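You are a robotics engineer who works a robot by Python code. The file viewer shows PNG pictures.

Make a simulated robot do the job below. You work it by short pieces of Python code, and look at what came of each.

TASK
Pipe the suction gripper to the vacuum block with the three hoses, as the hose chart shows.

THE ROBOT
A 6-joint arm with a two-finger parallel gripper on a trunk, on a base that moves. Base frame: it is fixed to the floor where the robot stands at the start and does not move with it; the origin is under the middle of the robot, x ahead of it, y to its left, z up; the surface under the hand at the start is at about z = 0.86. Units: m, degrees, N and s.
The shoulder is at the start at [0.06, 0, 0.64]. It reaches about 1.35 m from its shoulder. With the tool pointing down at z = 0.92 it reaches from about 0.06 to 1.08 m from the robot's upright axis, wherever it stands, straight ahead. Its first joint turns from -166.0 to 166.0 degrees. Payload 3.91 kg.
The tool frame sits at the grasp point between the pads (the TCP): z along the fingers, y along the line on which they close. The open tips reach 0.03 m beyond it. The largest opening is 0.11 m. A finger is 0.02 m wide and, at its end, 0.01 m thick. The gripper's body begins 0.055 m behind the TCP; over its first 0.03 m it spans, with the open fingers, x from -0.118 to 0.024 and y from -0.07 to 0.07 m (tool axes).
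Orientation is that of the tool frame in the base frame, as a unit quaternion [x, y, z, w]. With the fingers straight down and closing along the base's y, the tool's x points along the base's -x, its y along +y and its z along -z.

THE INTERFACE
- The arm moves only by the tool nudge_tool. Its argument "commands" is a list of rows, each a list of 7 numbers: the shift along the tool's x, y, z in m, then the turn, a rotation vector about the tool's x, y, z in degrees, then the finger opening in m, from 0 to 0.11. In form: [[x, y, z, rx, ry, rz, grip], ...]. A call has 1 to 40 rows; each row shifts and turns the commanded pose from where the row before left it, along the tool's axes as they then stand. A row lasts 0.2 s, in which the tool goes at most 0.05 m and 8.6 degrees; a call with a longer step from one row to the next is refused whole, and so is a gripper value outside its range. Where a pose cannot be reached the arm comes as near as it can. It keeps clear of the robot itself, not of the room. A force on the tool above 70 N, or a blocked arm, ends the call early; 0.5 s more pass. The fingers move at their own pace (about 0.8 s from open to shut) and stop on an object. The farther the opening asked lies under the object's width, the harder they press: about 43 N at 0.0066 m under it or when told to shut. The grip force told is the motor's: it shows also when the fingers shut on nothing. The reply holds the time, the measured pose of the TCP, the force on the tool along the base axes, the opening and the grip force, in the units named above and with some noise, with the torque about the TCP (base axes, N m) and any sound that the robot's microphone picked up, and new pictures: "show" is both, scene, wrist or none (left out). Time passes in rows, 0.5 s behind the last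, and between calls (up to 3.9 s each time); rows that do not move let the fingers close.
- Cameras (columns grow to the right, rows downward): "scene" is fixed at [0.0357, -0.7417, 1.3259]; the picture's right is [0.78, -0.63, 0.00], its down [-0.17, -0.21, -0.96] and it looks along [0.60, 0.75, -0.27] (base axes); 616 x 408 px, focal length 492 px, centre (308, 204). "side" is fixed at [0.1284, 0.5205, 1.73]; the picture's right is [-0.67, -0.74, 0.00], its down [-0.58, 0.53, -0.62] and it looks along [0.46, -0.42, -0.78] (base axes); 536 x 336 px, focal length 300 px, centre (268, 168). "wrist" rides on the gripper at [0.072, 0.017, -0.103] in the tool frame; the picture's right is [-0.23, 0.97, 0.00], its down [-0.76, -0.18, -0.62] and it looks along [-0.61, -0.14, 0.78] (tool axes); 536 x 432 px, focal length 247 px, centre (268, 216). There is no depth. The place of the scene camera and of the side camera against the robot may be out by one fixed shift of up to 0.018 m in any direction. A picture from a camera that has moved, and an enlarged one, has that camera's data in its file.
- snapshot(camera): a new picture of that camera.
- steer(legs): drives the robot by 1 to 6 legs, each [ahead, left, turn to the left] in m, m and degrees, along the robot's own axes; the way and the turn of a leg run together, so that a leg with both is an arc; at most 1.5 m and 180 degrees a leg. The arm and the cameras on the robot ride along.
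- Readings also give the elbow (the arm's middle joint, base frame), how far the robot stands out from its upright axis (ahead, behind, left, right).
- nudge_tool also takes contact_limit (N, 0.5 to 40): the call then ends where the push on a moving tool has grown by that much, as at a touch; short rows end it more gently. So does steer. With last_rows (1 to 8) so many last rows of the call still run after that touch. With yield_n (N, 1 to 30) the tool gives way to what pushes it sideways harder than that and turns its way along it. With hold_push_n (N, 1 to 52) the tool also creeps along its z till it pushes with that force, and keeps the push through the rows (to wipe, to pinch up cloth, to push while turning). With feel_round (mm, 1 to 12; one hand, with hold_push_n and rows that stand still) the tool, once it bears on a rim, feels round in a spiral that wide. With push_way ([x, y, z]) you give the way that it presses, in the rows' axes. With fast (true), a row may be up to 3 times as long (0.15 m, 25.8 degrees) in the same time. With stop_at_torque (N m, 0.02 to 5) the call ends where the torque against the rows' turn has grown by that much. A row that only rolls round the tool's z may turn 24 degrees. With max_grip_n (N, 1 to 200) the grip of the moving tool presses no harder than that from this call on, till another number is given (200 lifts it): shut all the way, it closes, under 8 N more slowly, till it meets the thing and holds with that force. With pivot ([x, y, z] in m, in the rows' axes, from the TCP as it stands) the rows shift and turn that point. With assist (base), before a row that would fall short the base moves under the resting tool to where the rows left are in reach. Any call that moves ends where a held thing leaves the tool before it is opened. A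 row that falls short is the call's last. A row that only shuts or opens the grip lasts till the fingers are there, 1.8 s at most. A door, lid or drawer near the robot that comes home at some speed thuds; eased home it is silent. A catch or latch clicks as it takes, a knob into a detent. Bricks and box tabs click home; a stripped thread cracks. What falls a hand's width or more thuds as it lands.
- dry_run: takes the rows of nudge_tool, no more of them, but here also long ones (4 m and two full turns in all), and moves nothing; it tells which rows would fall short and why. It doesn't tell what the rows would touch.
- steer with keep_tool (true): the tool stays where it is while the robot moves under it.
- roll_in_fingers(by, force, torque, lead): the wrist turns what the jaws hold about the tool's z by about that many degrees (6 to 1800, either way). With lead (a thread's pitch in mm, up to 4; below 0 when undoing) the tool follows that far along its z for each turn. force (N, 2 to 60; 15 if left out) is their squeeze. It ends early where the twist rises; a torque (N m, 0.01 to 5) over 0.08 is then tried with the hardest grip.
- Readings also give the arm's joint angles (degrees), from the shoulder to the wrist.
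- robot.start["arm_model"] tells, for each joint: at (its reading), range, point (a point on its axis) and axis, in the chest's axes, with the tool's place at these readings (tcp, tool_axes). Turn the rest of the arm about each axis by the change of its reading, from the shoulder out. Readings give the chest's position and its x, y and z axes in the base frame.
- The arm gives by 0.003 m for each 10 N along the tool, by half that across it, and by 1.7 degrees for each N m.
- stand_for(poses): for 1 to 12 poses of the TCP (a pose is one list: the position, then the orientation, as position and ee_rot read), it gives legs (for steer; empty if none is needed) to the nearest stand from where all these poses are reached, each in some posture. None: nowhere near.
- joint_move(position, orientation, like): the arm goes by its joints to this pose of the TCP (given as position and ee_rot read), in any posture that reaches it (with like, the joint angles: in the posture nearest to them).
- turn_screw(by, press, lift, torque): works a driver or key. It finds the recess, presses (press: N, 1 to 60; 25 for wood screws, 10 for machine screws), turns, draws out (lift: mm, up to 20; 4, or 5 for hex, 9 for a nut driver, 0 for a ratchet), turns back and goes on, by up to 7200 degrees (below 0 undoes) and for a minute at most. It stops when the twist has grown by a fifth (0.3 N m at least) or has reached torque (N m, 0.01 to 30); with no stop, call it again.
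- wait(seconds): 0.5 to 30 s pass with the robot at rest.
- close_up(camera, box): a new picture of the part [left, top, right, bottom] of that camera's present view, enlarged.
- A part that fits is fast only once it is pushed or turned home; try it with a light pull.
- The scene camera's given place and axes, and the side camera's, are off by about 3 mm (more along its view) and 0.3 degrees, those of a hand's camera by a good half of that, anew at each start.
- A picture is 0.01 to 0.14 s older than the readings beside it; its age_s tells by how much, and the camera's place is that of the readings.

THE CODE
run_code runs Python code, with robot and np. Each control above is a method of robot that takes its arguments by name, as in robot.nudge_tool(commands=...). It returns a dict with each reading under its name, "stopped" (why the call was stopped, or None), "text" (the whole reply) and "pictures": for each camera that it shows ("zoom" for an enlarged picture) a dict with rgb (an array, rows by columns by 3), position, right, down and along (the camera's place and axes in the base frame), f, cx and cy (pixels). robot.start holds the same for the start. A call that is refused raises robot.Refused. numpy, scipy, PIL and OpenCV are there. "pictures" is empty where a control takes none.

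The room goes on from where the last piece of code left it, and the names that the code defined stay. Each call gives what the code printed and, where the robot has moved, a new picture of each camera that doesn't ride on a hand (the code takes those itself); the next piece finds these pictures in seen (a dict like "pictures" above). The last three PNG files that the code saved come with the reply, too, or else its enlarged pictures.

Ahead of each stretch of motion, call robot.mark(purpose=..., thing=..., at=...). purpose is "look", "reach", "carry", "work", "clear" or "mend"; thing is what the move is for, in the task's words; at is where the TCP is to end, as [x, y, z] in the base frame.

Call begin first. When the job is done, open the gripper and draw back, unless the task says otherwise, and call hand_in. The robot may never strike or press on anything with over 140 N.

Request:
begin()

```text
The code runs in /workdir/runs/start0.
t: 0.0
position: [0.617, -0.0707, 1.2528]
ee_rot: [0.0, 1.0, -0.001, 0.0]
wrist_force: [-0.3, -0.1, -0.4]
wrist_torque: [0.0, -0.01, -0.01]
width: 0.1102
grip_force: 0.0
joint angles: [7.3, 1.1, 0.0, 69.2, 0.0, 109.5, -7.3]
elbow: [0.1172, -0.0081, 1.2338]
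robot x, y, heading: [-0.0022, 0.0013, -0.0]
stands out: [0.739, 0.305, 0.305, 0.305]
chest position: [0.0608, -0.001, 0.639]
chest axes: [[1.0, 0.0, -0.0029], [0.0, 1.0, 0.0003], [0.0029, -0.0003, 1.0]]
at 0 s; pictures: scene, side
```

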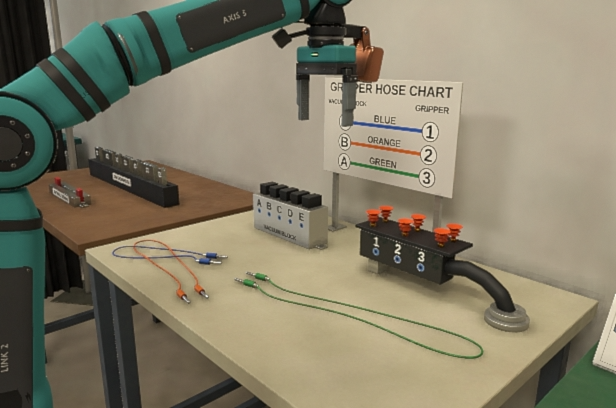

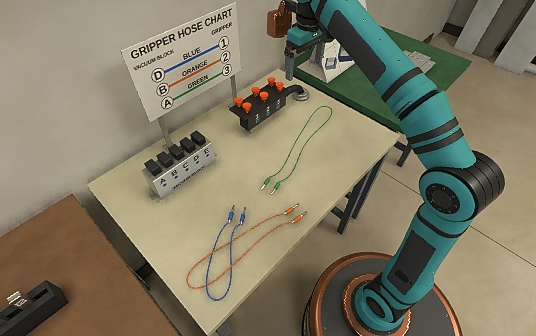

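```python
import numpy as np, json
from PIL import Image
print({k:(v if k!='pictures' else list(v.keys())) for k,v in robot.start.items() if k!='text'})
for c,p in robot.start['pictures'].items():
    print(c,{k:v for k,v in p.items() if k!='rgb'})
r=robot.close_up(camera='side',box=[110,0,260,125]); Image.fromarray(r['pictures']['zoom']['rgb']).save('a.png'); print({k:v for k,v in r['pictures']['zoom'].items() if k!='rgb'}, r['pictures']['zoom']['rgb'].shape)
r=robot.close_up(camera='scene',box=[240,170,345,260]); Image.fromarray(r['pictures']['zoom']['rgb']).save('b.png')
r=robot.close_up(camera='scene',box=[345,195,480,295]); Image.fromarray(r['pictures']['zoom']['rgb']).save('c.png')
```

```text
{'stopped': None, 't': 0.0, 'position': [0.617, -0.0707, 1.2528], 'ee_rot': [0.0, 1.0, -0.001, 0.0], 'wrist_force': [-0.3, -0.1, -0.4], 'wrist_torque': [0.0, -0.01, -0.01], 'width': 0.1102, 'grip_force': 0.0, 'joint angles': [7.3, 1.1, 0.0, 69.2, 0.0, 109.5, -7.3], 'elbow': [0.1172, -0.0081, 1.2338], 'robot x, y, heading': [-0.0022, 0.0013, -0.0], 'stands out': [0.739, 0.305, 0.305, 0.305], 'chest position': [0.0608, -0.001, 0.639], 'chest axes': [[1.0, 0.0, -0.0029], [0.0, 1.0, 0.0003], [0.0029, -0.0003, 1.0]], 'pictures': ['scene', 'wrist', 'side'], 'arm_model': {'at': [7.33, 1.09, 0.0, 69.19, 0.05, 109.54, -7.29], 'range': [[-164.0, 164.0], [-84.0, 118.0], [0.0, 0.0], [2.0, 147.0], [-164.0, 164.0], [-115.0, 115.0], [-172.0, 172.0]], 'point': [[-0.0014, 0.0001, -0.1493], [-0.0019, 0.0002, 0.0007], [0.0009, -0.0002, 0.1785], [0.0534, -0.007, 0.5927], [0.2011, -0.026, 0.6957], [0.5481, -0.0707, 0.8223], [0.5486, -0.0707, 0.7523]], 'axis': [[0.0029, -0.0003, -1.0], [0.1275, 0.9918, 0.0001], [0.0, 0.0, 0.0], [0.1275, 0.9918, 0.0001], [0.9327, -0.12, 0.3402], [0.1273, 0.9919, 0.0009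], [0.0062, 0.0001, -1.0]], 'slides': [False, False, False, False, False, False, False], 'tcp': [0.5494, -0.0706, 0.6173], 'tool_axes': [[-1.0, 0.0005, -0.0062], [0.0005, 1.0, 0.0002], [0.0062, 0.0001, -1.0]]}}
scene {'position': array([ 0.0357, -0.7417,  1.3259]), 'right': array([ 0.7791, -0.6269,  0.    ]), 'down': array([-0.1719, -0.2137, -0.9617]), 'along': array([ 0.6029,  0.7492, -0.2743]), 'f': 491.7, 'cx': 308.0, 'cy': 204.0, 'age_s': 0.035}
wrist {'position': array([ 0.5443, -0.0551,  1.3557]), 'right': array([0.2268, 0.9739, 0.0016]), 'down': array([ 0.7612, -0.1783,  0.6235]), 'along': array([ 0.6075, -0.1402, -0.7819]), 'f': 247.2, 'cx': 268.0, 'cy': 216.0, 'age_s': 0.028}
side {'position': array([0.1284, 0.5205, 1.73  ]), 'right': array([-0.6727, -0.7399,  0.    ]), 'down': array([-0.5793,  0.5267, -0.6221]), 'along': array([ 0.4603, -0.4185, -0.7829]), 'f': 299.8, 'cx': 268.0, 'cy': 168.0, 'age_s': 0.026}
{'position': array([0.1284, 0.5205, 1.73  ]), 'right': array([-0.6727, -0.7399,  0.    ]), 'down': array([-0.5793,  0.5267, -0.6221]), 'along': array([ 0.4603, -0.4185, -0.7829]), 'f': 805.9, 'cx': 491.1, 'cy': 451.6, 'age_s': 0.026} (336, 536, 3)
at 0 s; pictures: a.png, b.png, c.png
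```

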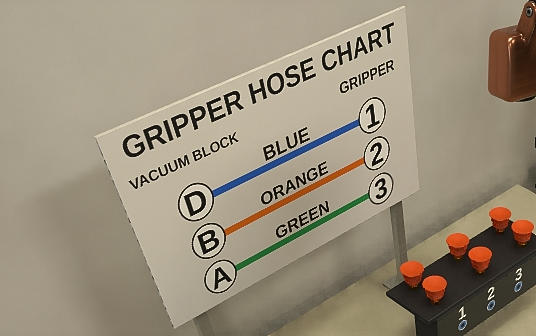

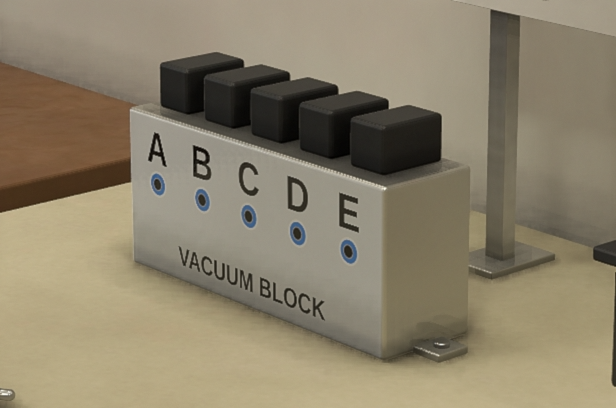

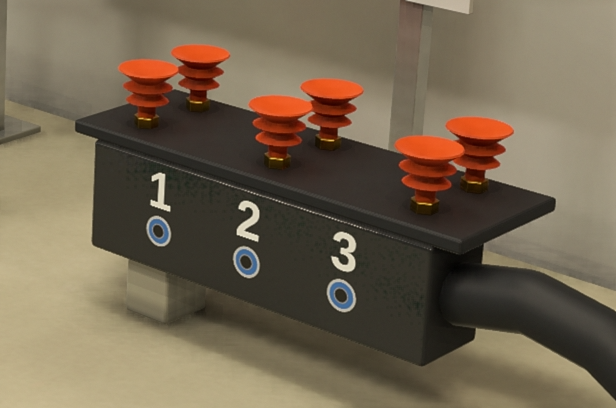

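```python
def save(r,name,cam='zoom'):
    p=r['pictures'][cam]; Image.fromarray(p['rgb']).save(name); return p
Z={}
Z['s1']=save(robot.close_up(camera='scene',box=[100,225,280,315]),'a.png')
Z['d1']=save(robot.close_up(camera='side',box=[180,160,330,310]),'b.png')
Z['w']=save(robot.snapshot(camera='wrist'),'c.png','wrist')
```

```text
at 0 s; pictures: a.png, b.png, c.png
```

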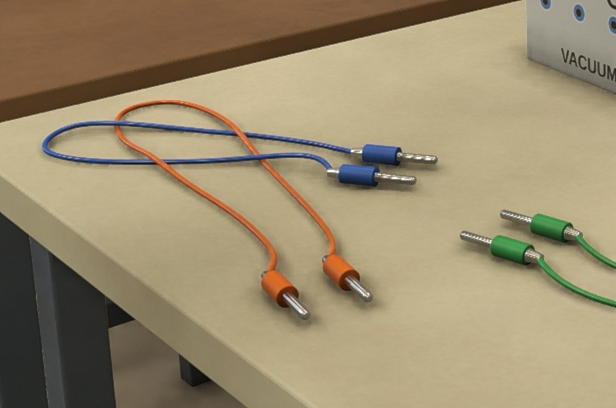

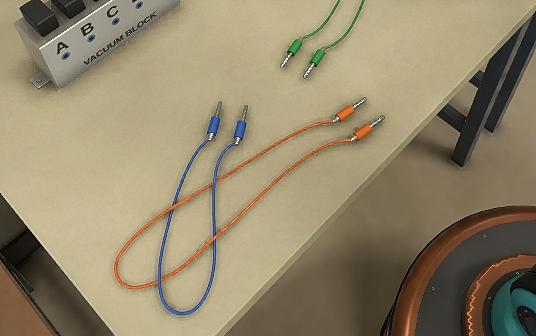

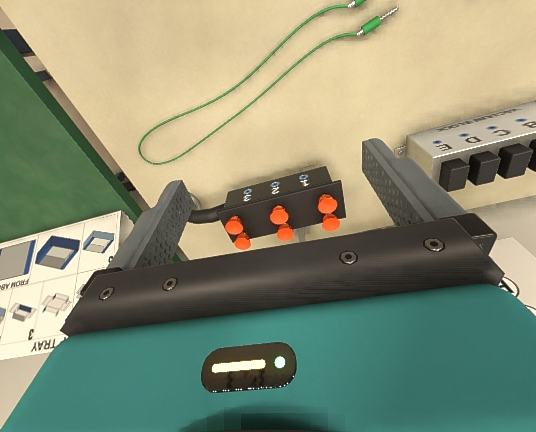

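```python
Z['s2']=save(robot.close_up(camera='scene',box=[108,232,188,275]),'a.png')
Z['d2']=save(robot.close_up(camera='side',box=[182,225,262,305]),'b.png')
Z['s3']=save(robot.close_up(camera='scene',box=[170,245,275,310]),'c.png')
```

```text
at 0 s; pictures: a.png, b.png, c.png
```

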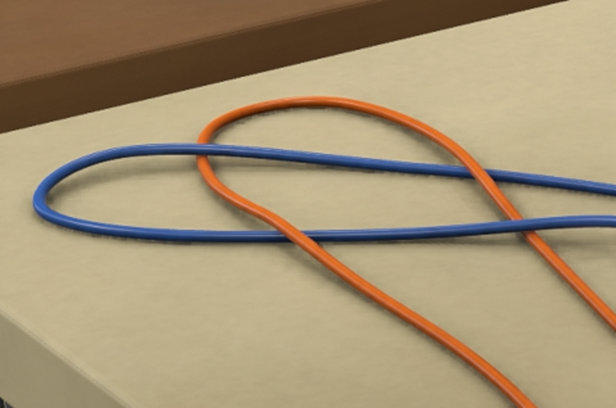

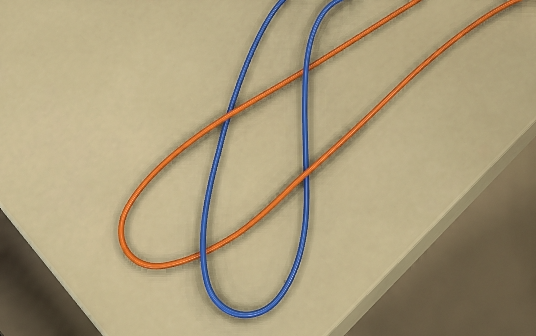

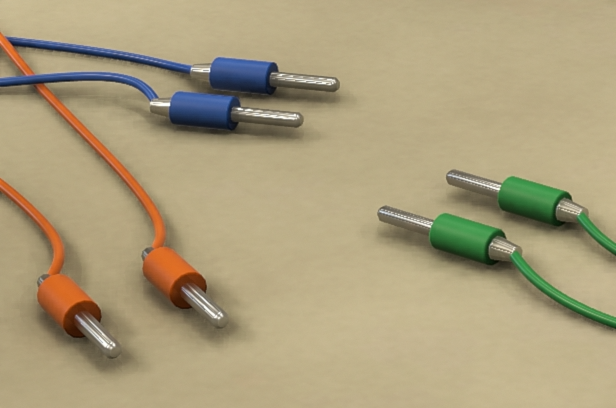

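```python
Z['sv']=save(robot.close_up(camera='scene',box=[245,175,335,255]),'x1.png')
Z['sg']=save(robot.close_up(camera='scene',box=[350,200,470,285]),'x2.png')
Z['dv']=save(robot.close_up(camera='side',box=[135,125,225,205]),'a.png')
Z['dg']=save(robot.close_up(camera='side',box=[222,72,312,140]),'b.png')
Z['sf']=save(robot.close_up(camera='scene',box=[265,20,395,135]),'c.png')
```

```text
at 0 s; pictures: a.png, b.png, c.png
```

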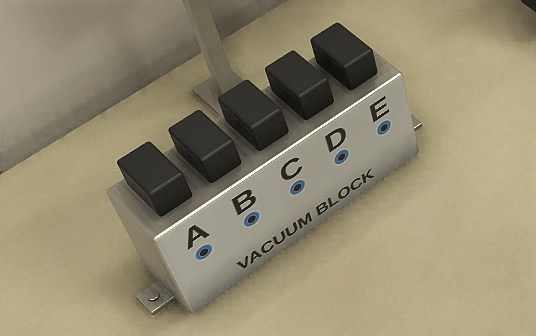

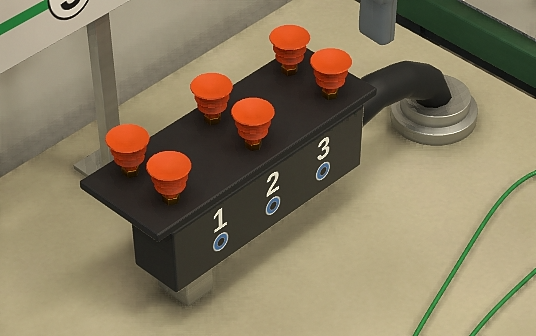

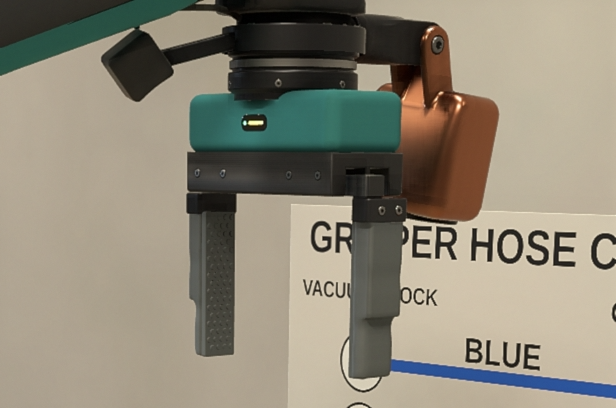

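```python
import cv2
from scipy import ndimage as ndi
from scipy.spatial.transform import Rotation as Rot
from scipy.optimize import least_squares
Z['wg']=save(robot.close_up(camera='wrist',box=[220,150,330,240]),'a.png')
Z['wv']=save(robot.close_up(camera='wrist',box=[410,90,536,190]),'b.png')
Z['wp']=save(robot.close_up(camera='wrist',box=[320,0,420,80]),'c.png')
def ray(p,u,v):
    d=p['along']+p['right']*(u-p['cx'])/p['f']+p['down']*(v-p['cy'])/p['f']; return p['position'],d/np.linalg.norm(d)
def proj(p,X):
    d=np.asarray(X)-p['position']; z=d@p['along']; return np.stack([p['cx']+p['f']*(d@p['right'])/z,p['cy']+p['f']*(d@p['down'])/z],-1)
def tri(obs):
    A=np.zeros((3,3));b=np.zeros(3)
    for p,u,v in obs:
        o,d=ray(p,u,v);M=np.eye(3)-np.outer(d,d);A+=M;b+=M@o
    X=np.linalg.solve(A,b)
    res=[np.linalg.norm(np.cross(X-ray(p,u,v)[0],ray(p,u,v)[1])) for p,u,v in obs]
    return X,np.array(res)
def onz(p,u,v,z):
    o,d=ray(p,u,v); return o+d*(z-o[2])/d[2]
def rings(p,minA=20):
    im=p['rgb'].astype(int); m=(im[...,2]-im[...,0]>25)&(im[...,2]>70)
    m=ndi.binary_closing(m,iterations=1)
    l,n=ndi.label(m); out=[]
    for i in range(1,n+1):
        mm=ndi.binary_fill_holes(l==i)
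        if mm.sum()>minA:
            ys,xs=np.nonzero(mm); out.append((round(xs.mean(),2),round(ys.mean(),2),int(mm.sum()),int((l==i).sum())))
    return sorted(out)
for k in ['sv','sg','dv','dg','wg','wv']: print(k,Z[k]['f'],rings(Z[k]))
```

```text
sv 2507.4 [(np.float64(151.54), np.float64(181.52), 286, 188), (np.float64(201.6), np.float64(199.1), 303, 196), (np.float64(253.97), np.float64(217.51), 324, 204), (np.float64(308.69), np.float64(236.82), 345, 217), (np.float64(366.26), np.float64(257.1), 374, 239)]
sg 2359.9 [(np.float64(143.89), np.float64(247.59), 524, 332), (np.float64(247.05), np.float64(283.88), 590, 377), (np.float64(358.72), np.float64(323.12), 675, 433)]
dv 1259.2 [(np.float64(203.3), np.float64(251.59), 166, 117), (np.float64(251.06), np.float64(218.57), 155, 105), (np.float64(296.99), np.float64(186.87), 149, 103), (np.float64(341.05), np.float64(156.47), 135, 92), (np.float64(383.4), np.float64(127.12), 129, 87)]
dg 1481.4 [(np.float64(220.17), np.float64(241.29), 139, 99), (np.float64(272.5), np.float64(205.06), 125, 89), (np.float64(322.1), np.float64(170.36), 78, 78)]
wg 1186.6 [(np.float64(136.64), np.float64(199.05), 390, 236), (np.float64(267.7), np.float64(164.89), 409, 245), (np.float64(404.54), np.float64(129.19), 441, 263)]
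wv 1051.6 [(np.float64(114.95), np.float64(224.89), 444, 253), (np.float64(229.56), np.float64(195.01), 472, 272), (np.float64(348.41), np.float64(163.92), 493, 276), (np.float64(471.12), np.float64(132.89), 266, 266)]
at 0 s; pictures: a.png, b.png, c.png
```

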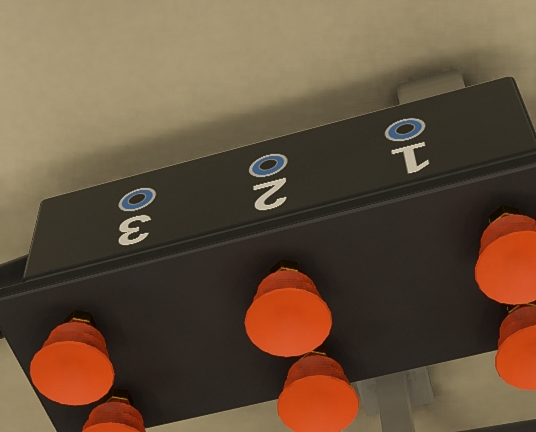

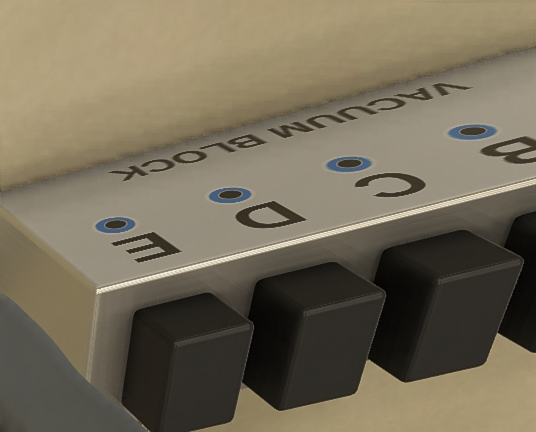

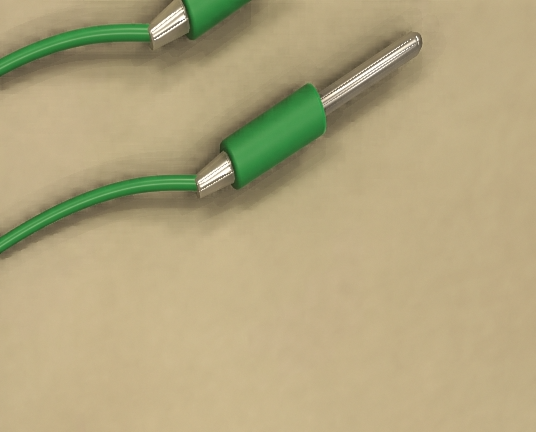

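```python
R_={k:[(float(a)+.5,float(b)+.5) for a,b,_,_ in rings(Z[k])] for k in ['sv','sg','dv','dg','wg','wv']}
obs={}
for i,n in enumerate('ABCDE'):
    obs[n]=[(Z['sv'],*R_['sv'][i]),(Z['dv'],*R_['dv'][i])]
    if i>0: obs[n].append((Z['wv'],*R_['wv'][4-i]))
for i,n in enumerate('123'):
    obs[n]=[(Z['sg'],*R_['sg'][i]),(Z['dg'],*R_['dg'][i]),(Z['wg'],*R_['wg'][2-i])]
np.set_printoptions(precision=4,suppress=True)
for n,o in obs.items():
    X,res=tri(o[:2]); print(n,X,res, (tri(o) if len(o)>2 else ''))
Z['dp1']=save(robot.close_up(camera='side',box=[215,165,315,232]),'a.png')
Z['df']=save(robot.close_up(camera='side',box=[255,0,345,90]),'b.png')
Z['sp1']=save(robot.close_up(camera='scene',box=[170,245,275,310]),'c.png')
```

```text
A [0.7722 0.3903 0.9253] [0.0036 0.0036] 
B [0.7753 0.3457 0.9251] [0.0035 0.0035] (array([0.7766, 0.3435, 0.9225]), array([0.0049, 0.0041, 0.0047]))
C [0.7783 0.301  0.9249] [0.0034 0.0034] (array([0.7792, 0.2987, 0.9227]), array([0.0046, 0.0041, 0.0045]))
D [0.7814 0.2564 0.9247] [0.0034 0.0034] (array([0.7821, 0.254 , 0.9227]), array([0.0045, 0.0041, 0.0044]))
E [0.7845 0.2118 0.9245] [0.0033 0.0033] (array([0.785 , 0.2093, 0.9228]), array([0.0043, 0.004 , 0.0042]))
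1 [ 0.8012 -0.0362  0.9236] [0.0031 0.0031] (array([ 0.8005, -0.0384,  0.9235]), array([0.0035, 0.0037, 0.003 ]))
2 [ 0.8051 -0.0958  0.9235] [0.0031 0.0031] (array([ 0.8043, -0.0976,  0.9237]), array([0.0033, 0.0036, 0.0026]))
3 [ 0.8093 -0.1551  0.9233] [0.0031 0.0031] (array([ 0.8083, -0.1567,  0.9236]), array([0.0032, 0.0037, 0.0023]))
at 0 s; pictures: a.png, b.png, c.png
```

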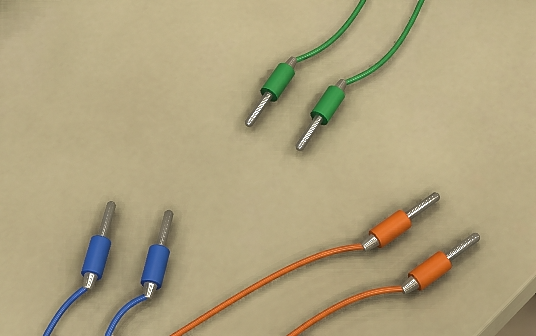

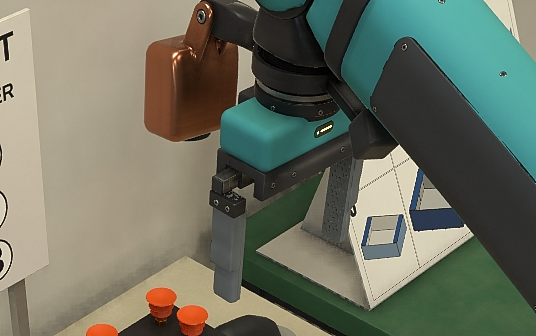

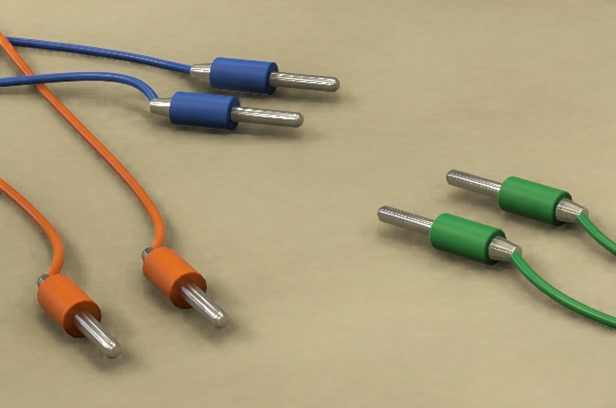

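```python
PL={'G1':((248,126),(293,59),(446,176),(585,214)),'G2':((299,150),(343,82),(378,212),(519,253)),
'B1':((111,202),(89,288),(340,85),(191,70)),'B2':((169,210),(149,296),(303,120),(151,106)),
'O1':((439,194),(365,247),(223,323),(148,250)),'O2':((479,235),(404,290),(116,355),(44,278))}
for n,(dt,db,st,sb) in PL.items():
    T,r1=tri([(Z['dp1'],*dt),(Z['sp1'],*st)]);B,r2=tri([(Z['dp1'],*db),(Z['sp1'],*sb)])
    d=T-B; print(n,T,B,r1,np.linalg.norm(d),np.degrees(np.arctan2(d[1],d[0])))
# wrist
print('G1 tip',tri([(Z['dp1'],248,126),(Z['sp1'],446,176),(Z['wp'],421,38)]))
print('G1 back',tri([(Z['dp1'],293,59),(Z['sp1'],585,214),(Z['wp'],198,187)]))
Image.fromarray(Z['sv']['rgb']).save('a.png');Image.fromarray(Z['sg']['rgb']).save('b.png')
Z['sa']=save(robot.snapshot(camera='scene'),'x.png','scene'); Z['da']=save(robot.snapshot(camera='side'),'x.png','side')
Z['dall']=save(robot.close_up(camera='side',box=[80,50,410,336]),'c.png')
```

```text
G1 [0.5735 0.1468 0.8722] [0.5955 0.0849 0.8719] [0.003 0.003] 0.06573714497683297 109.58548441267746
G2 [0.5356 0.1341 0.8723] [0.5574 0.0722 0.8717] [0.0028 0.0028] 0.06566367672722292 109.43278077603681
B1 [0.5888 0.2541 0.8722] [0.5468 0.3044 0.874 ] [0.0032 0.0032] 0.06554541200682773 -50.10457505341491
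B2 [0.5579 0.2298 0.8726] [0.5165 0.2798 0.8736] [0.0033 0.0033] 0.06491151780167655 -50.40207480781242
O1 [0.4474 0.0886 0.8721] [0.4513 0.1538 0.8742] [0.0028 0.0028] 0.06526393128186862 -93.46107350727938
O2 [0.4085 0.0912 0.8713] [0.4126 0.1568 0.8736] [0.0026 0.0026] 0.06572065361024766 -93.53735926706653
G1 tip (array([0.5744, 0.1439, 0.8706]), array([0.0031, 0.0047, 0.0043]))
G1 back (array([0.5956, 0.0821, 0.8711]), array([0.0033, 0.0038, 0.0037]))
at 0 s; pictures: b.png, x.png, c.png
```

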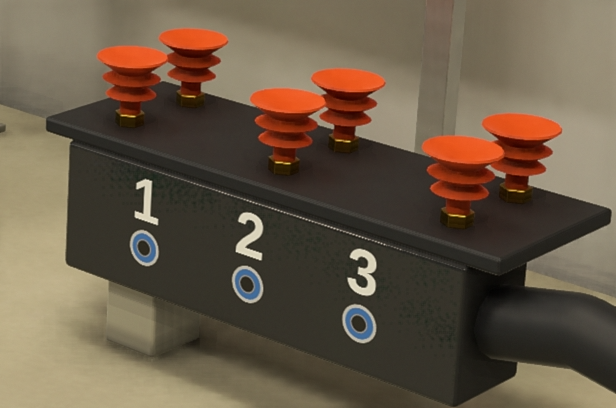

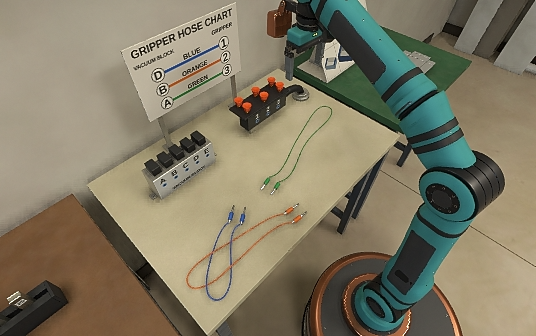

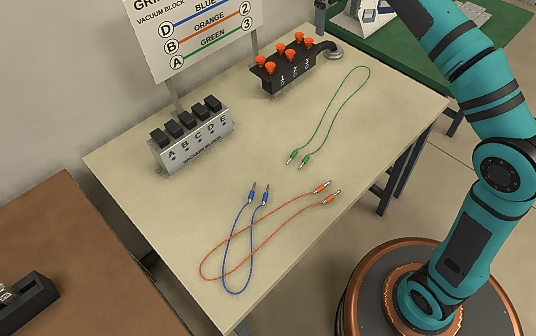

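```python
print('plate FL',tri([(Z['sg'],46,118),(Z['dg'],157,236)]))
print('plate FR',tri([(Z['sg'],499,264),(Z['dg'],375,90)]))
print('cup FL',tri([(Z['sg'],133,57),(Z['dg'],169,166)]))
print('cup FR',tri([(Z['sg'],462,149),(Z['dg'],331,61)]))
print('cup BR',tri([(Z['sg'],522,125),(Z['dg'],289,38)]))
for n,s,d in [('TR',(464,82),(236,2)),('BR',(452,198),(241,70)),('TL',(324,77),(120,51)),('BL',(323,170),(149,122))]:
    print('chart',n,tri([(Z['sa'],*s),(Z['da'],*d)]))
Image.fromarray(Z['sv']['rgb']).save('a.png')
# top-down rectified view of the table from side cam
def ortho(p,z,x0=0.25,x1=1.0,y0=-0.5,y1=0.65,res=0.001):
    xs=np.arange(x1,x0,-res); ys=np.arange(y1,y0,-res)
    X,Y=np.meshgrid(xs,ys,indexing='ij'); P=np.stack([X,Y,np.full_like(X,z)],-1)
    uv=proj(p,P).astype(np.float32)-0.5
    im=cv2.remap(p['rgb'],uv[...,0],uv[...,1],cv2.INTER_CUBIC)
    im=im.copy()
    for x in np.arange(np.ceil(x0*10)/10,x1,0.1):
        r=int((x1-x)/res); im[r,::4]=(255,255,255); cv2.putText(im,'%.1f'%x,(2,r),0,0.5,(255,0,0),1)
    for y in np.arange(np.ceil(y0*10)/10,y1,0.1):
        c=int((y1-y)/res); im[::4,min(c,im.shape[1]-1)]=(255,255,255); cv2.putText(im,'%.1f'%y,(c,12),0,0.5,(255,0,0),1)
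    return im
Image.fromarray(ortho(Z['dall'],0.867)).save('b.png')
```

```text
plate FL (array([0.7979, 0.028 , 0.9715]), array([0.003, 0.003]))
plate FR (array([ 0.815 , -0.2181,  0.9692]), array([0.0032, 0.0032]))
cup FL (array([ 0.8211, -0.0052,  1.0055]), array([0.0028, 0.0028]))
cup FR (array([ 0.8328, -0.1834,  1.0053]), array([0.003, 0.003]))
cup BR (array([ 0.879 , -0.1801,  1.005 ]), array([0.0026, 0.0026]))
chart TR (array([ 0.9768, -0.107 ,  1.2909]), array([0.0028, 0.0028]))
chart BR (array([ 0.9746, -0.104 ,  1.0343]), array([0.0043, 0.0043]))
chart TL (array([0.9437, 0.314 , 1.294 ]), array([0.0034, 0.0034]))
chart BL (array([0.9461, 0.3152, 1.0347]), array([0.0053, 0.0053]))
at 0 s; pictures: a.png, b.png
```

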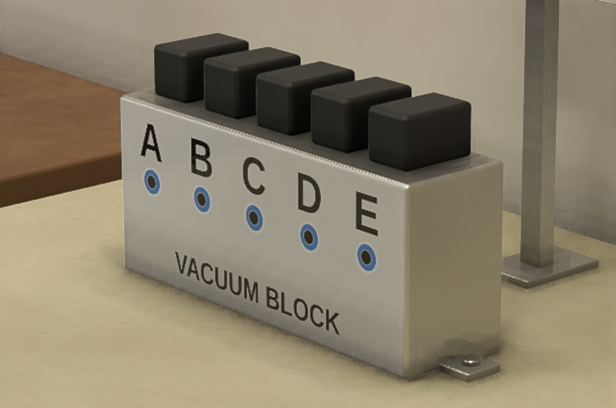

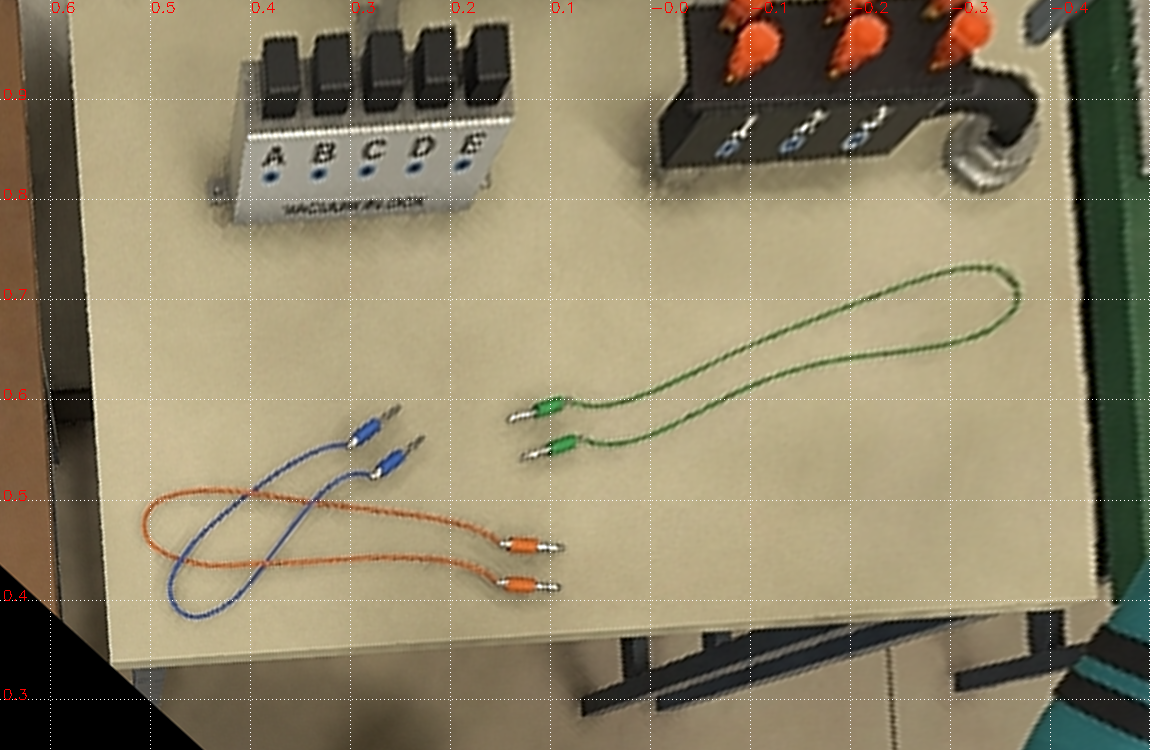

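```python
st=robot.start
def pose(r): return np.array(r['position'],float),Rot.from_quat(r['ee_rot']).as_matrix()
p0,R0=pose(st)
def overlay(p,pts,name,scale=2,segs=None):
    im=cv2.resize(p['rgb'],None,fx=scale,fy=scale,interpolation=cv2.INTER_CUBIC).copy()
    uv=proj(p,np.array(pts))*scale
    for u,v in uv: cv2.circle(im,(int(round(u*16)),int(round(v*16))),32,(255,0,255),-1,cv2.LINE_AA,4)
    Image.fromarray(im).save(name)
F=[(x,s*y,z) for s in(1,-1) for x in(-.01,.01) for y in(.055,.065) for z in (.03,)]+[(x,y,-.055) for x in(-.118,.024) for y in(-.07,.07)]
Fw=[p0+R0@np.array(f) for f in F]
overlay(Z['sf'],Fw,'a.png');overlay(Z['df'],Fw,'b.png');overlay(Z['w'],Fw,'c.png')
print('valve E top front',tri([(Z['sv'],402,116),(Z['dv'],360,58)]))
print('block top R',tri([(Z['sv'],408,186),(Z['dv'],400,73)]),'L',tri([(Z['sv'],121,97),(Z['dv'],155,237)]))
print('block bottom L',tri([(Z['sv'],126,270),(Z['dv'],191,313)]))
```

```text
valve E top front (array([0.8034, 0.2092, 0.995 ]), array([0.0013, 0.0013]))
block top R (array([0.7889, 0.1843, 0.9682]), array([0.0033, 0.0033])) L (array([0.7717, 0.4177, 0.9697]), array([0.0046, 0.0046]))
block bottom L (array([0.7725, 0.4194, 0.8663]), array([0.0045, 0.0045]))
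at 0 s; pictures: a.png, b.png, c.png
```

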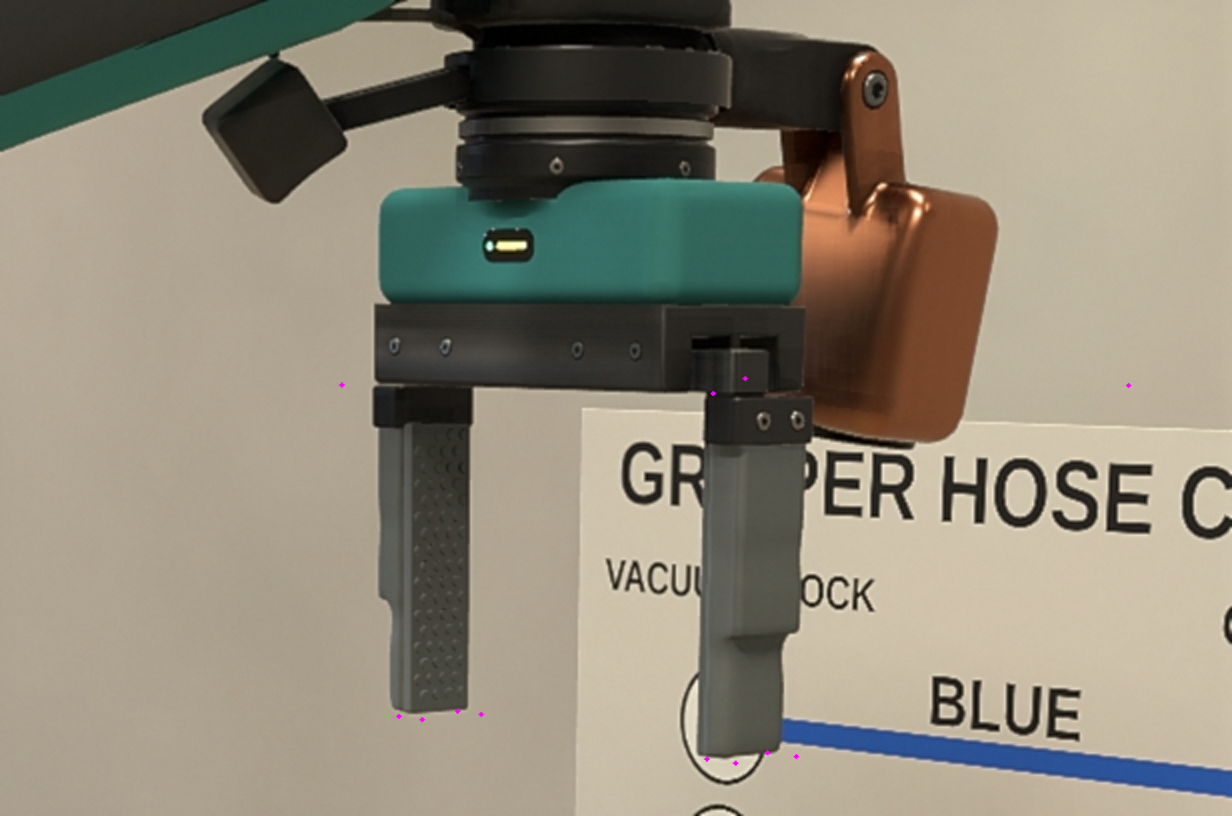

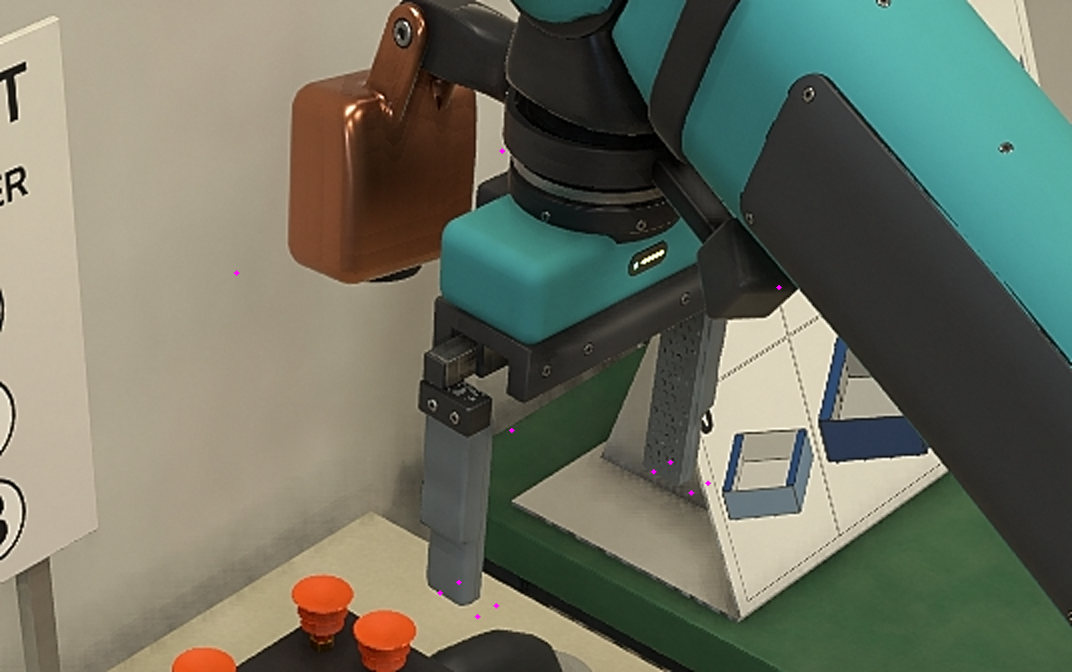

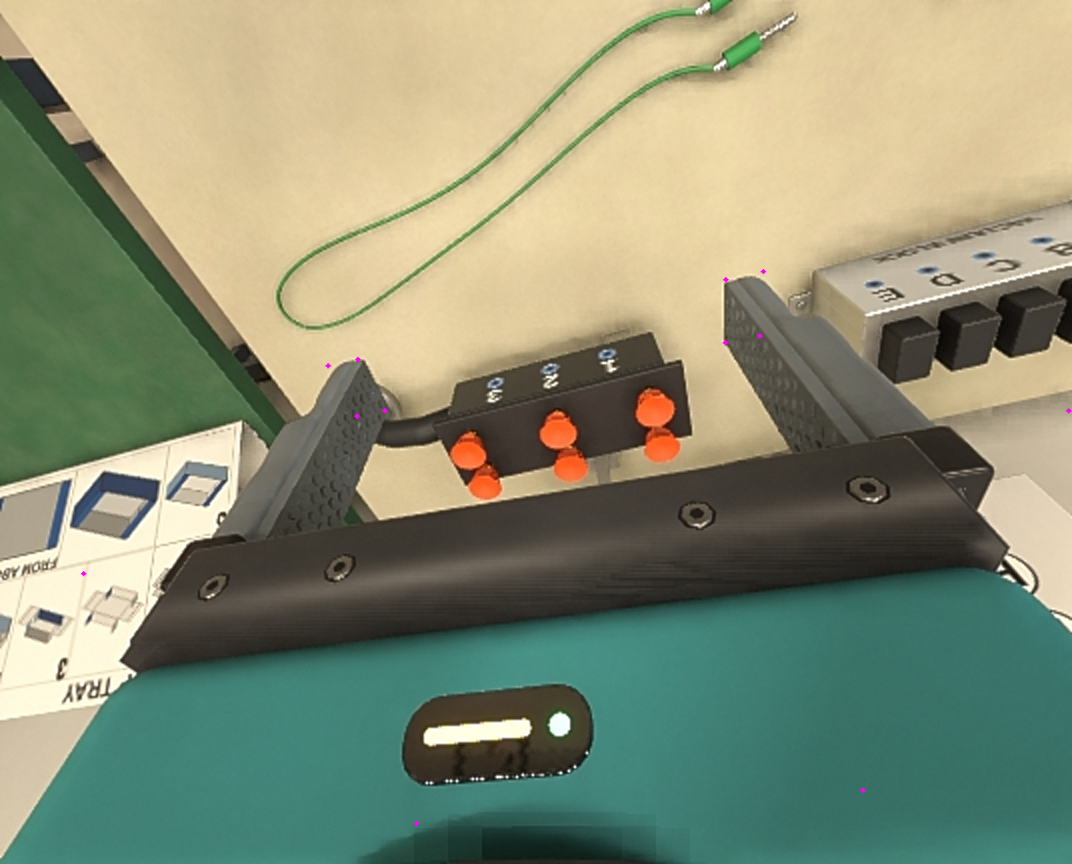

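```python
def ony(p,u,v,yt,P=p0,R=R0):
    o,d=ray(p,u,v); o=R.T@(o-P); d=R.T@d; return o+d*(yt-o[1])/d[1]
for w in (0.02,0.028):
    print('w',w)
    for uv in [(893,440),(935,441),(962,425),(997,215)]: print(' scene',uv,ony(Z['sf'],(uv[0]+8)/2,(uv[1]+6)/2,-w))
    for uv in [(289,255),(340,281),(293,95)]: print(' side',uv,ony(Z['df'],(uv[0]+13)/2,(uv[1]+10)/2,w))
print('lens',ony(Z['sf'],(865+8)/2,(441+6)/2,0),ony(Z['df'],(393+13)/2,(272+10)/2,0))
print('cam',[ony(Z['sf'],(u+8)/2,(v+6)/2,0.017) for u,v in [(275,203),(203,118),(346,145)]])
def Rh(psi,a):
    s,c=np.sin(np.radians(a)),np.cos(np.radians(a));S,C=np.sin(np.radians(psi)),np.cos(np.radians(psi))
    return np.array([[-c*C,-c*S,-s],[-S,C,0],[s*C,s*S,-c]]).T
def longrows(P,R,targets,g=0.03):
    rows=[]
    for p,r in targets:
        rows.append(list(R.T@(np.array(p)-P))+list(Rot.from_matrix(R.T@r).as_rotvec(degrees=True))+[g]);P,R=np.array(p),r
    return [[float(x) for x in r] for r in rows]
T=[((0.587,0.10,0.89),Rh(109.5,35)),((0.78,-0.157,0.94),Rh(4,35)),((0.55,0.09,0.89),Rh(109.5,35)),((0.745,0.39,0.94),Rh(4,35)),((0.55,0.29,0.89),Rh(-50,35)),((0.41,0.14,0.89),Rh(-93.5,35))]
print(robot.dry_run(commands=longrows(p0,R0,T))['text'])
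```

```text
w 0.02
 scene (893, 440) [-0.0889 -0.02   -0.0394]
 scene (935, 441) [-0.1045 -0.02   -0.0388]
 scene (962, 425) [-0.1145 -0.02   -0.0427]
 scene (997, 215) [-0.1247 -0.02   -0.0955]
 side (289, 255) [-0.1367  0.02   -0.0329]
 side (340, 281) [-0.1076  0.02   -0.0339]
 side (293, 95) [-0.1345  0.02   -0.0947]
w 0.028
 scene (893, 440) [-0.0807 -0.028  -0.0398]
 scene (935, 441) [-0.0961 -0.028  -0.0392]
 scene (962, 425) [-0.106 -0.028 -0.043]
 scene (997, 215) [-0.1161 -0.028  -0.0952]
 side (289, 255) [-0.1279  0.028  -0.0392]
 side (340, 281) [-0.0992  0.028  -0.0401]
 side (293, 95) [-0.1258  0.028  -0.1001]
lens [-0.0989  0.     -0.0384] [-0.099   0.     -0.0337]
cam [array([ 0.0803,  0.017 , -0.0959]), array([ 0.1002,  0.017 , -0.114 ]), array([ 0.0594,  0.017 , -0.1092])]
every row is in reach
at 0 s; pictures: scene, side
```

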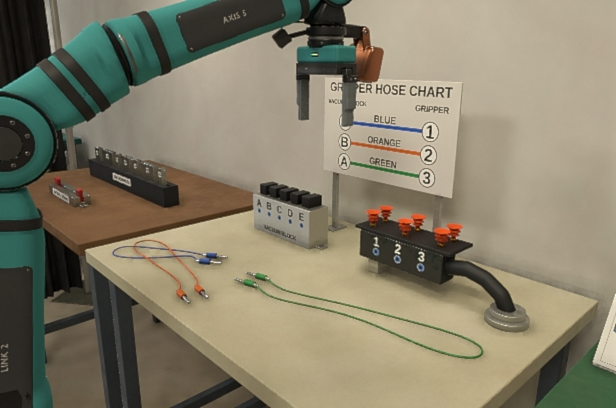

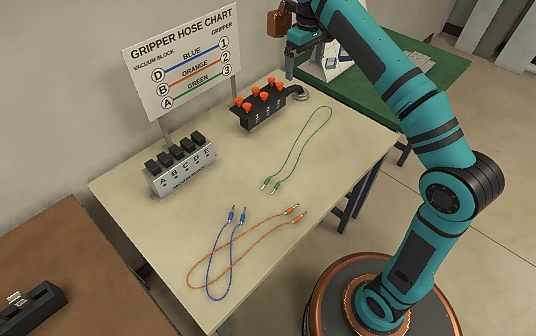

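```python
for k in ['w','wg','wv','wp']: Z[k]['tool']=(p0,R0)
def kind(p):
    if 'tool' in p: return 2
    return 0 if p['position'][1]<0 else 1
CAL=np.zeros(21)
def corr(p,c=None):
    c=CAL if c is None else c
    k=kind(p); t=c[6*k:6*k+3]; w=c[6*k+3:6*k+6]; q=dict(p)
    if k==2: R=p['tool'][1]; t=R@t; w=R@w
    else: t=t+c[18:21]
    M=Rot.from_rotvec(w).as_matrix()
    q['position']=p['position']+t
    for a in('right','down','along'): q[a]=M@p[a]
    return q
OBS={n:list(o) for n,o in obs.items()}
OBS['G1t']=[(Z['dp1'],248,126),(Z['sp1'],446,176),(Z['wp'],421,38)]
OBS['G1b']=[(Z['dp1'],293,59),(Z['sp1'],585,214),(Z['wp'],198,187)]
for n,(dt,db,st_,sb) in PL.items():
    if n!='G1':
        OBS[n+'t']=[(Z['dp1'],*dt),(Z['sp1'],*st_)];OBS[n+'b']=[(Z['dp1'],*db),(Z['sp1'],*sb)]
KNOWN=[(Z['sf'],413/2,711/2,p0+R0@[.01,.055,.03],.001),(Z['sf'],468/2,707/2,p0+R0@[-.01,.055,.03],.001),(Z['sf'],699/2,755/2,p0+R0@[.01,-.055,.03],.001),
(Z['df'],480/2,598/2,p0+R0@[.01,.055,.03],.0015),
(Z['w'],724/2,282/2,p0+R0@[.01,.055,.03],.001),(Z['w'],724/2,339/2,p0+R0@[-.01,.055,.03],.001),(Z['w'],362/2,361/2,p0+R0@[.01,-.055,.03],.001)]
SIG=np.array([.003]*3+[np.radians(.3)]*3+[.003]*3+[np.radians(.3)]*3+[.0018]*3+[np.radians(.18)]*3+[.01]*3)
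def perr(p,u,v,X):
    o,d=ray(p,u,v); e=(X-o)-d*((X-o)@d); return np.array([e@p['right'],e@p['down']])
def BA():
    global CAL,PT
    names=list(OBS); X0=np.concatenate([tri([(corr(p),u,v) for p,u,v in OBS[n]])[0] for n in names])
    def f(x):
        c=x[:21]*SIG; out=[x[:21]]; cache={}
        def cc(p):
            if id(p) not in cache: cache[id(p)]=corr(p,c)
            return cache[id(p)]
        for i,n in enumerate(names):
            X=x[21+3*i:24+3*i]
            for p,u,v in OBS[n]: out.append(perr(cc(p),u,v,X)/(.0004 if len(n)==1 else .0008))
        for p,u,v,X,s in KNOWN: out.append(perr(cc(p),u,v,X)/s)
        return np.concatenate(out)
    s=least_squares(f,np.concatenate([CAL/SIG,X0]),x_scale=np.concatenate([np.ones(21),np.full(len(X0),.002)]))
    CAL=s.x[:21]*SIG; PT={n:s.x[21+3*i:24+3*i] for i,n in enumerate(names)}
    cov=np.linalg.inv(s.jac.T@s.jac); sd=np.sqrt(np.diag(cov))
    print('cost',s.cost,'n',len(s.fun)); print('cal/sig',s.x[:21].round(2))
    for i,n in enumerate(names): print(n,PT[n],sd[21+3*i:24+3*i])
BA()

from scipy.interpolate import CubicSpline, PchipInterpolator
TILT=30
def hp(R):
    return np.degrees(np.arctan2(-R[0,1],R[1,1])),np.degrees(np.arctan2(-R[2,0],-R[2,2]))
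def torows(P,R,poses,grips):
    rows=[]
    for (p,r),g in zip(poses,grips):
        rows.append([float(x) for x in list(R.T@(p-P))+list(Rot.from_matrix(R.T@r).as_rotvec(degrees=True))+[g]]);P,R=p,r
    return rows
def path(P,R,way,vmax=0.04,wmax=7.0,ramp=3.0):
    # way: list of (pos,psi,tilt); smooth curve, eased ends
    ps,a=hp(R); W=np.array([list(P)+[ps,a]]+[list(w[0])+[w[1],w[2]] for w in way])
    seg=np.maximum(np.linalg.norm(np.diff(W[:,:3],axis=0),axis=1)/vmax,np.linalg.norm(np.diff(W[:,3:],axis=0),axis=1)/wmax)+1e-6
    t=np.concatenate([[0],np.cumsum(seg)]); sp=PchipInterpolator(t,W)
    tt=np.linspace(0,t[-1],400); Q=sp(tt)
    ds=np.maximum(np.linalg.norm(np.diff(Q[:,:3],axis=0),axis=1)/vmax,np.linalg.norm(np.diff(Q[:,3:],axis=0),axis=1)/wmax)+1e-9
    s=np.concatenate([[0],np.cumsum(ds)]); n=int(np.ceil(s[-1]+ramp))
    k=np.arange(n)+.5; v=np.minimum(1,np.minimum(k,n-k)/ramp); c=np.cumsum(v)/v.sum()*s[-1]
    Q=sp(np.interp(c,s,tt)); E=Rot.from_matrix(Rh(ps,a).T@R).as_rotvec()
    return [(q[:3],Rh(q[3],q[4])@Rot.from_rotvec(E*(1-f)).as_matrix()) for q,f in zip(Q,c/s[-1])]
def rep(r):
    global P,R,last
    last=r;P,R=pose(r)
    print('t',r['t'],'pos',P,'hp',np.round(hp(R),2),'roll',round(np.degrees(np.arcsin(R[2,1])),2),'F',r['wrist_force'],'T',r['wrist_torque'],'w',r['width'],r['grip_force'],'stop',r['stopped'],'j',r['joint angles'])
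    extra=[l for l in r['text'].split('\n') if not l.startswith(('t:','position','ee_rot','wrist_','width','grip_force','joint','elbow','robot x','stands','chest'))]
    if extra: print('  ',extra)
    return r
P,R=p0,R0
def graspTCP(front,psi,ztab,back=0.003,h0=0.001):
    # front: centre of the sleeve's front face
    Rr=Rh(psi,TILT); d=np.array([np.cos(np.radians(psi)),np.sin(np.radians(psi)),0])
    low=np.array([front[0],front[1],ztab+h0])-d*(back+0.02*np.cos(np.radians(TILT)))
    return low-Rr@[.01,0,.03]
d=PT['G1t']-PT['G1b'];psi=np.degrees(np.arctan2(d[1],d[0]));d/=np.linalg.norm(d)
G=graspTCP(PT['G1t']-d*0.029,psi,PT['G1t'][2]-0.007);print(psi,G)
```

```text
cost 7.320728020430803 n 133
cal/sig [-0.22  0.36  0.15 -0.7  -0.78 -0.99  0.06 -0.47 -0.19  0.27  0.19  0.53
  0.62 -0.17 -1.11 -0.17  0.34 -0.08 -0.51 -0.38 -0.13]
A [0.7734 0.3863 0.9199] [0.0018 0.002  0.0022]
B [0.7765 0.3415 0.9199] [0.0017 0.0018 0.0021]
C [0.7792 0.2967 0.9199] [0.0016 0.0017 0.002 ]
D [0.7821 0.252  0.9199] [0.0016 0.0015 0.002 ]
E [0.7851 0.2072 0.9198] [0.0015 0.0014 0.0019]
1 [ 0.8014 -0.0412  0.9197] [0.0014 0.001  0.0018]
2 [ 0.8053 -0.1007  0.9197] [0.0015 0.001  0.0018]
3 [ 0.8094 -0.1602  0.9196] [0.0015 0.0011 0.0019]
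G1t [0.5732 0.142  0.8676] [0.0013 0.0014 0.002 ]
G1b [0.5947 0.0799 0.8677] [0.0012 0.0013 0.0019]
G2t [0.5347 0.1293 0.868 ] [0.0013 0.0015 0.0019]
G2b [0.5565 0.0674 0.8676] [0.0013 0.0014 0.0019]
B1t [0.5885 0.2495 0.8674] [0.0014 0.0017 0.0021]
B1b [0.5464 0.2999 0.869 ] [0.0015 0.0018 0.0021]
B2t [0.5573 0.2251 0.8679] [0.0014 0.0017 0.002 ]
B2b [0.5159 0.2752 0.8688] [0.0015 0.0018 0.0021]
O1t [0.446  0.0838 0.8681] [0.0014 0.0016 0.0018]
O1b [0.4501 0.1489 0.8699] [0.0015 0.0016 0.0019]
O2t [0.407  0.0864 0.8673] [0.0015 0.0016 0.0018]
O2b [0.4112 0.152  0.8694] [0.0016 0.0017 0.0019]
109.14967108465453 [0.5914 0.0894 0.8926]
at 0 s; pictures: none, as the robot has not moved
```

```python
def go(way,grip,g0=None,gspan=(0,1),show=None,vmax=0.04,wmax=7.0,ramp=3.0,**kw):
    poses=path(P,R,way,vmax,wmax,ramp); n=len(poses)
    if g0 is None: gs=[grip]*n
    else: gs=[grip if (i+1)/n>gspan[0] else g0 for i in range(n)]
    rows=torows(P,R,poses,gs); assert n<=40,n
    if show: kw['show']=show
    return rep(robot.nudge_tool(commands=rows,**kw))
def wz(box,name=None):
    r=robot.close_up(camera='wrist',box=[int(b) for b in box]); p=r['pictures']['zoom']; p['tool']=(P.copy(),R.copy())
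    if name: Image.fromarray(p['rgb']).save(name)
    return p
def wfull(name=None):
    p=robot.snapshot(camera='wrist')['pictures']['wrist']; p['tool']=(P.copy(),R.copy())
    if name: Image.fromarray(p['rgb']).save(name)
    return p
def zoom_at(cam,X,half,name=None):
    base=wfull() if cam=='wrist' else Z['sa' if cam=='scene' else 'da']
    u,v=proj(corr(base),np.array(X)); H,W=base['rgb'].shape[:2]; hv=half*H/W
    u=np.clip(u,half,W-half);v=np.clip(v,hv,H-hv); box=[int(round(b)) for b in (u-half,v-hv,u+half,v+hv)]
    if cam=='wrist': return wz(box,name)
    p=robot.close_up(camera=cam,box=box)['pictures']['zoom']
    if name: Image.fromarray(p['rgb']).save(name)
    return p
pre=G+[0,0,0.045]
robot.mark(purpose='reach',thing='green hose, first plug',at=[float(x) for x in G])
go([(G+[0.003,-0.02,0.13],psi-12,TILT-3),(pre,psi,TILT)],0.032)
w1=wfull('a.png')
w2=zoom_at('wrist',(PT['G1t']+PT['G1b'])/2+[-.018,-.006,0],85,'b.png')
```

```text
t 5.5 pos [0.592  0.0901 0.9372] hp [109.02  30.19] roll 0.18 F [-0.3, -0.5, 0.1] T [0.05, 0.04, 0.04] w 0.0317 0.1 stop None j [0.7, -1.9, 0.0, 109.0, 28.3, 84.7, -115.5]
at 5 s; pictures: scene, side, a.png, b.png
```

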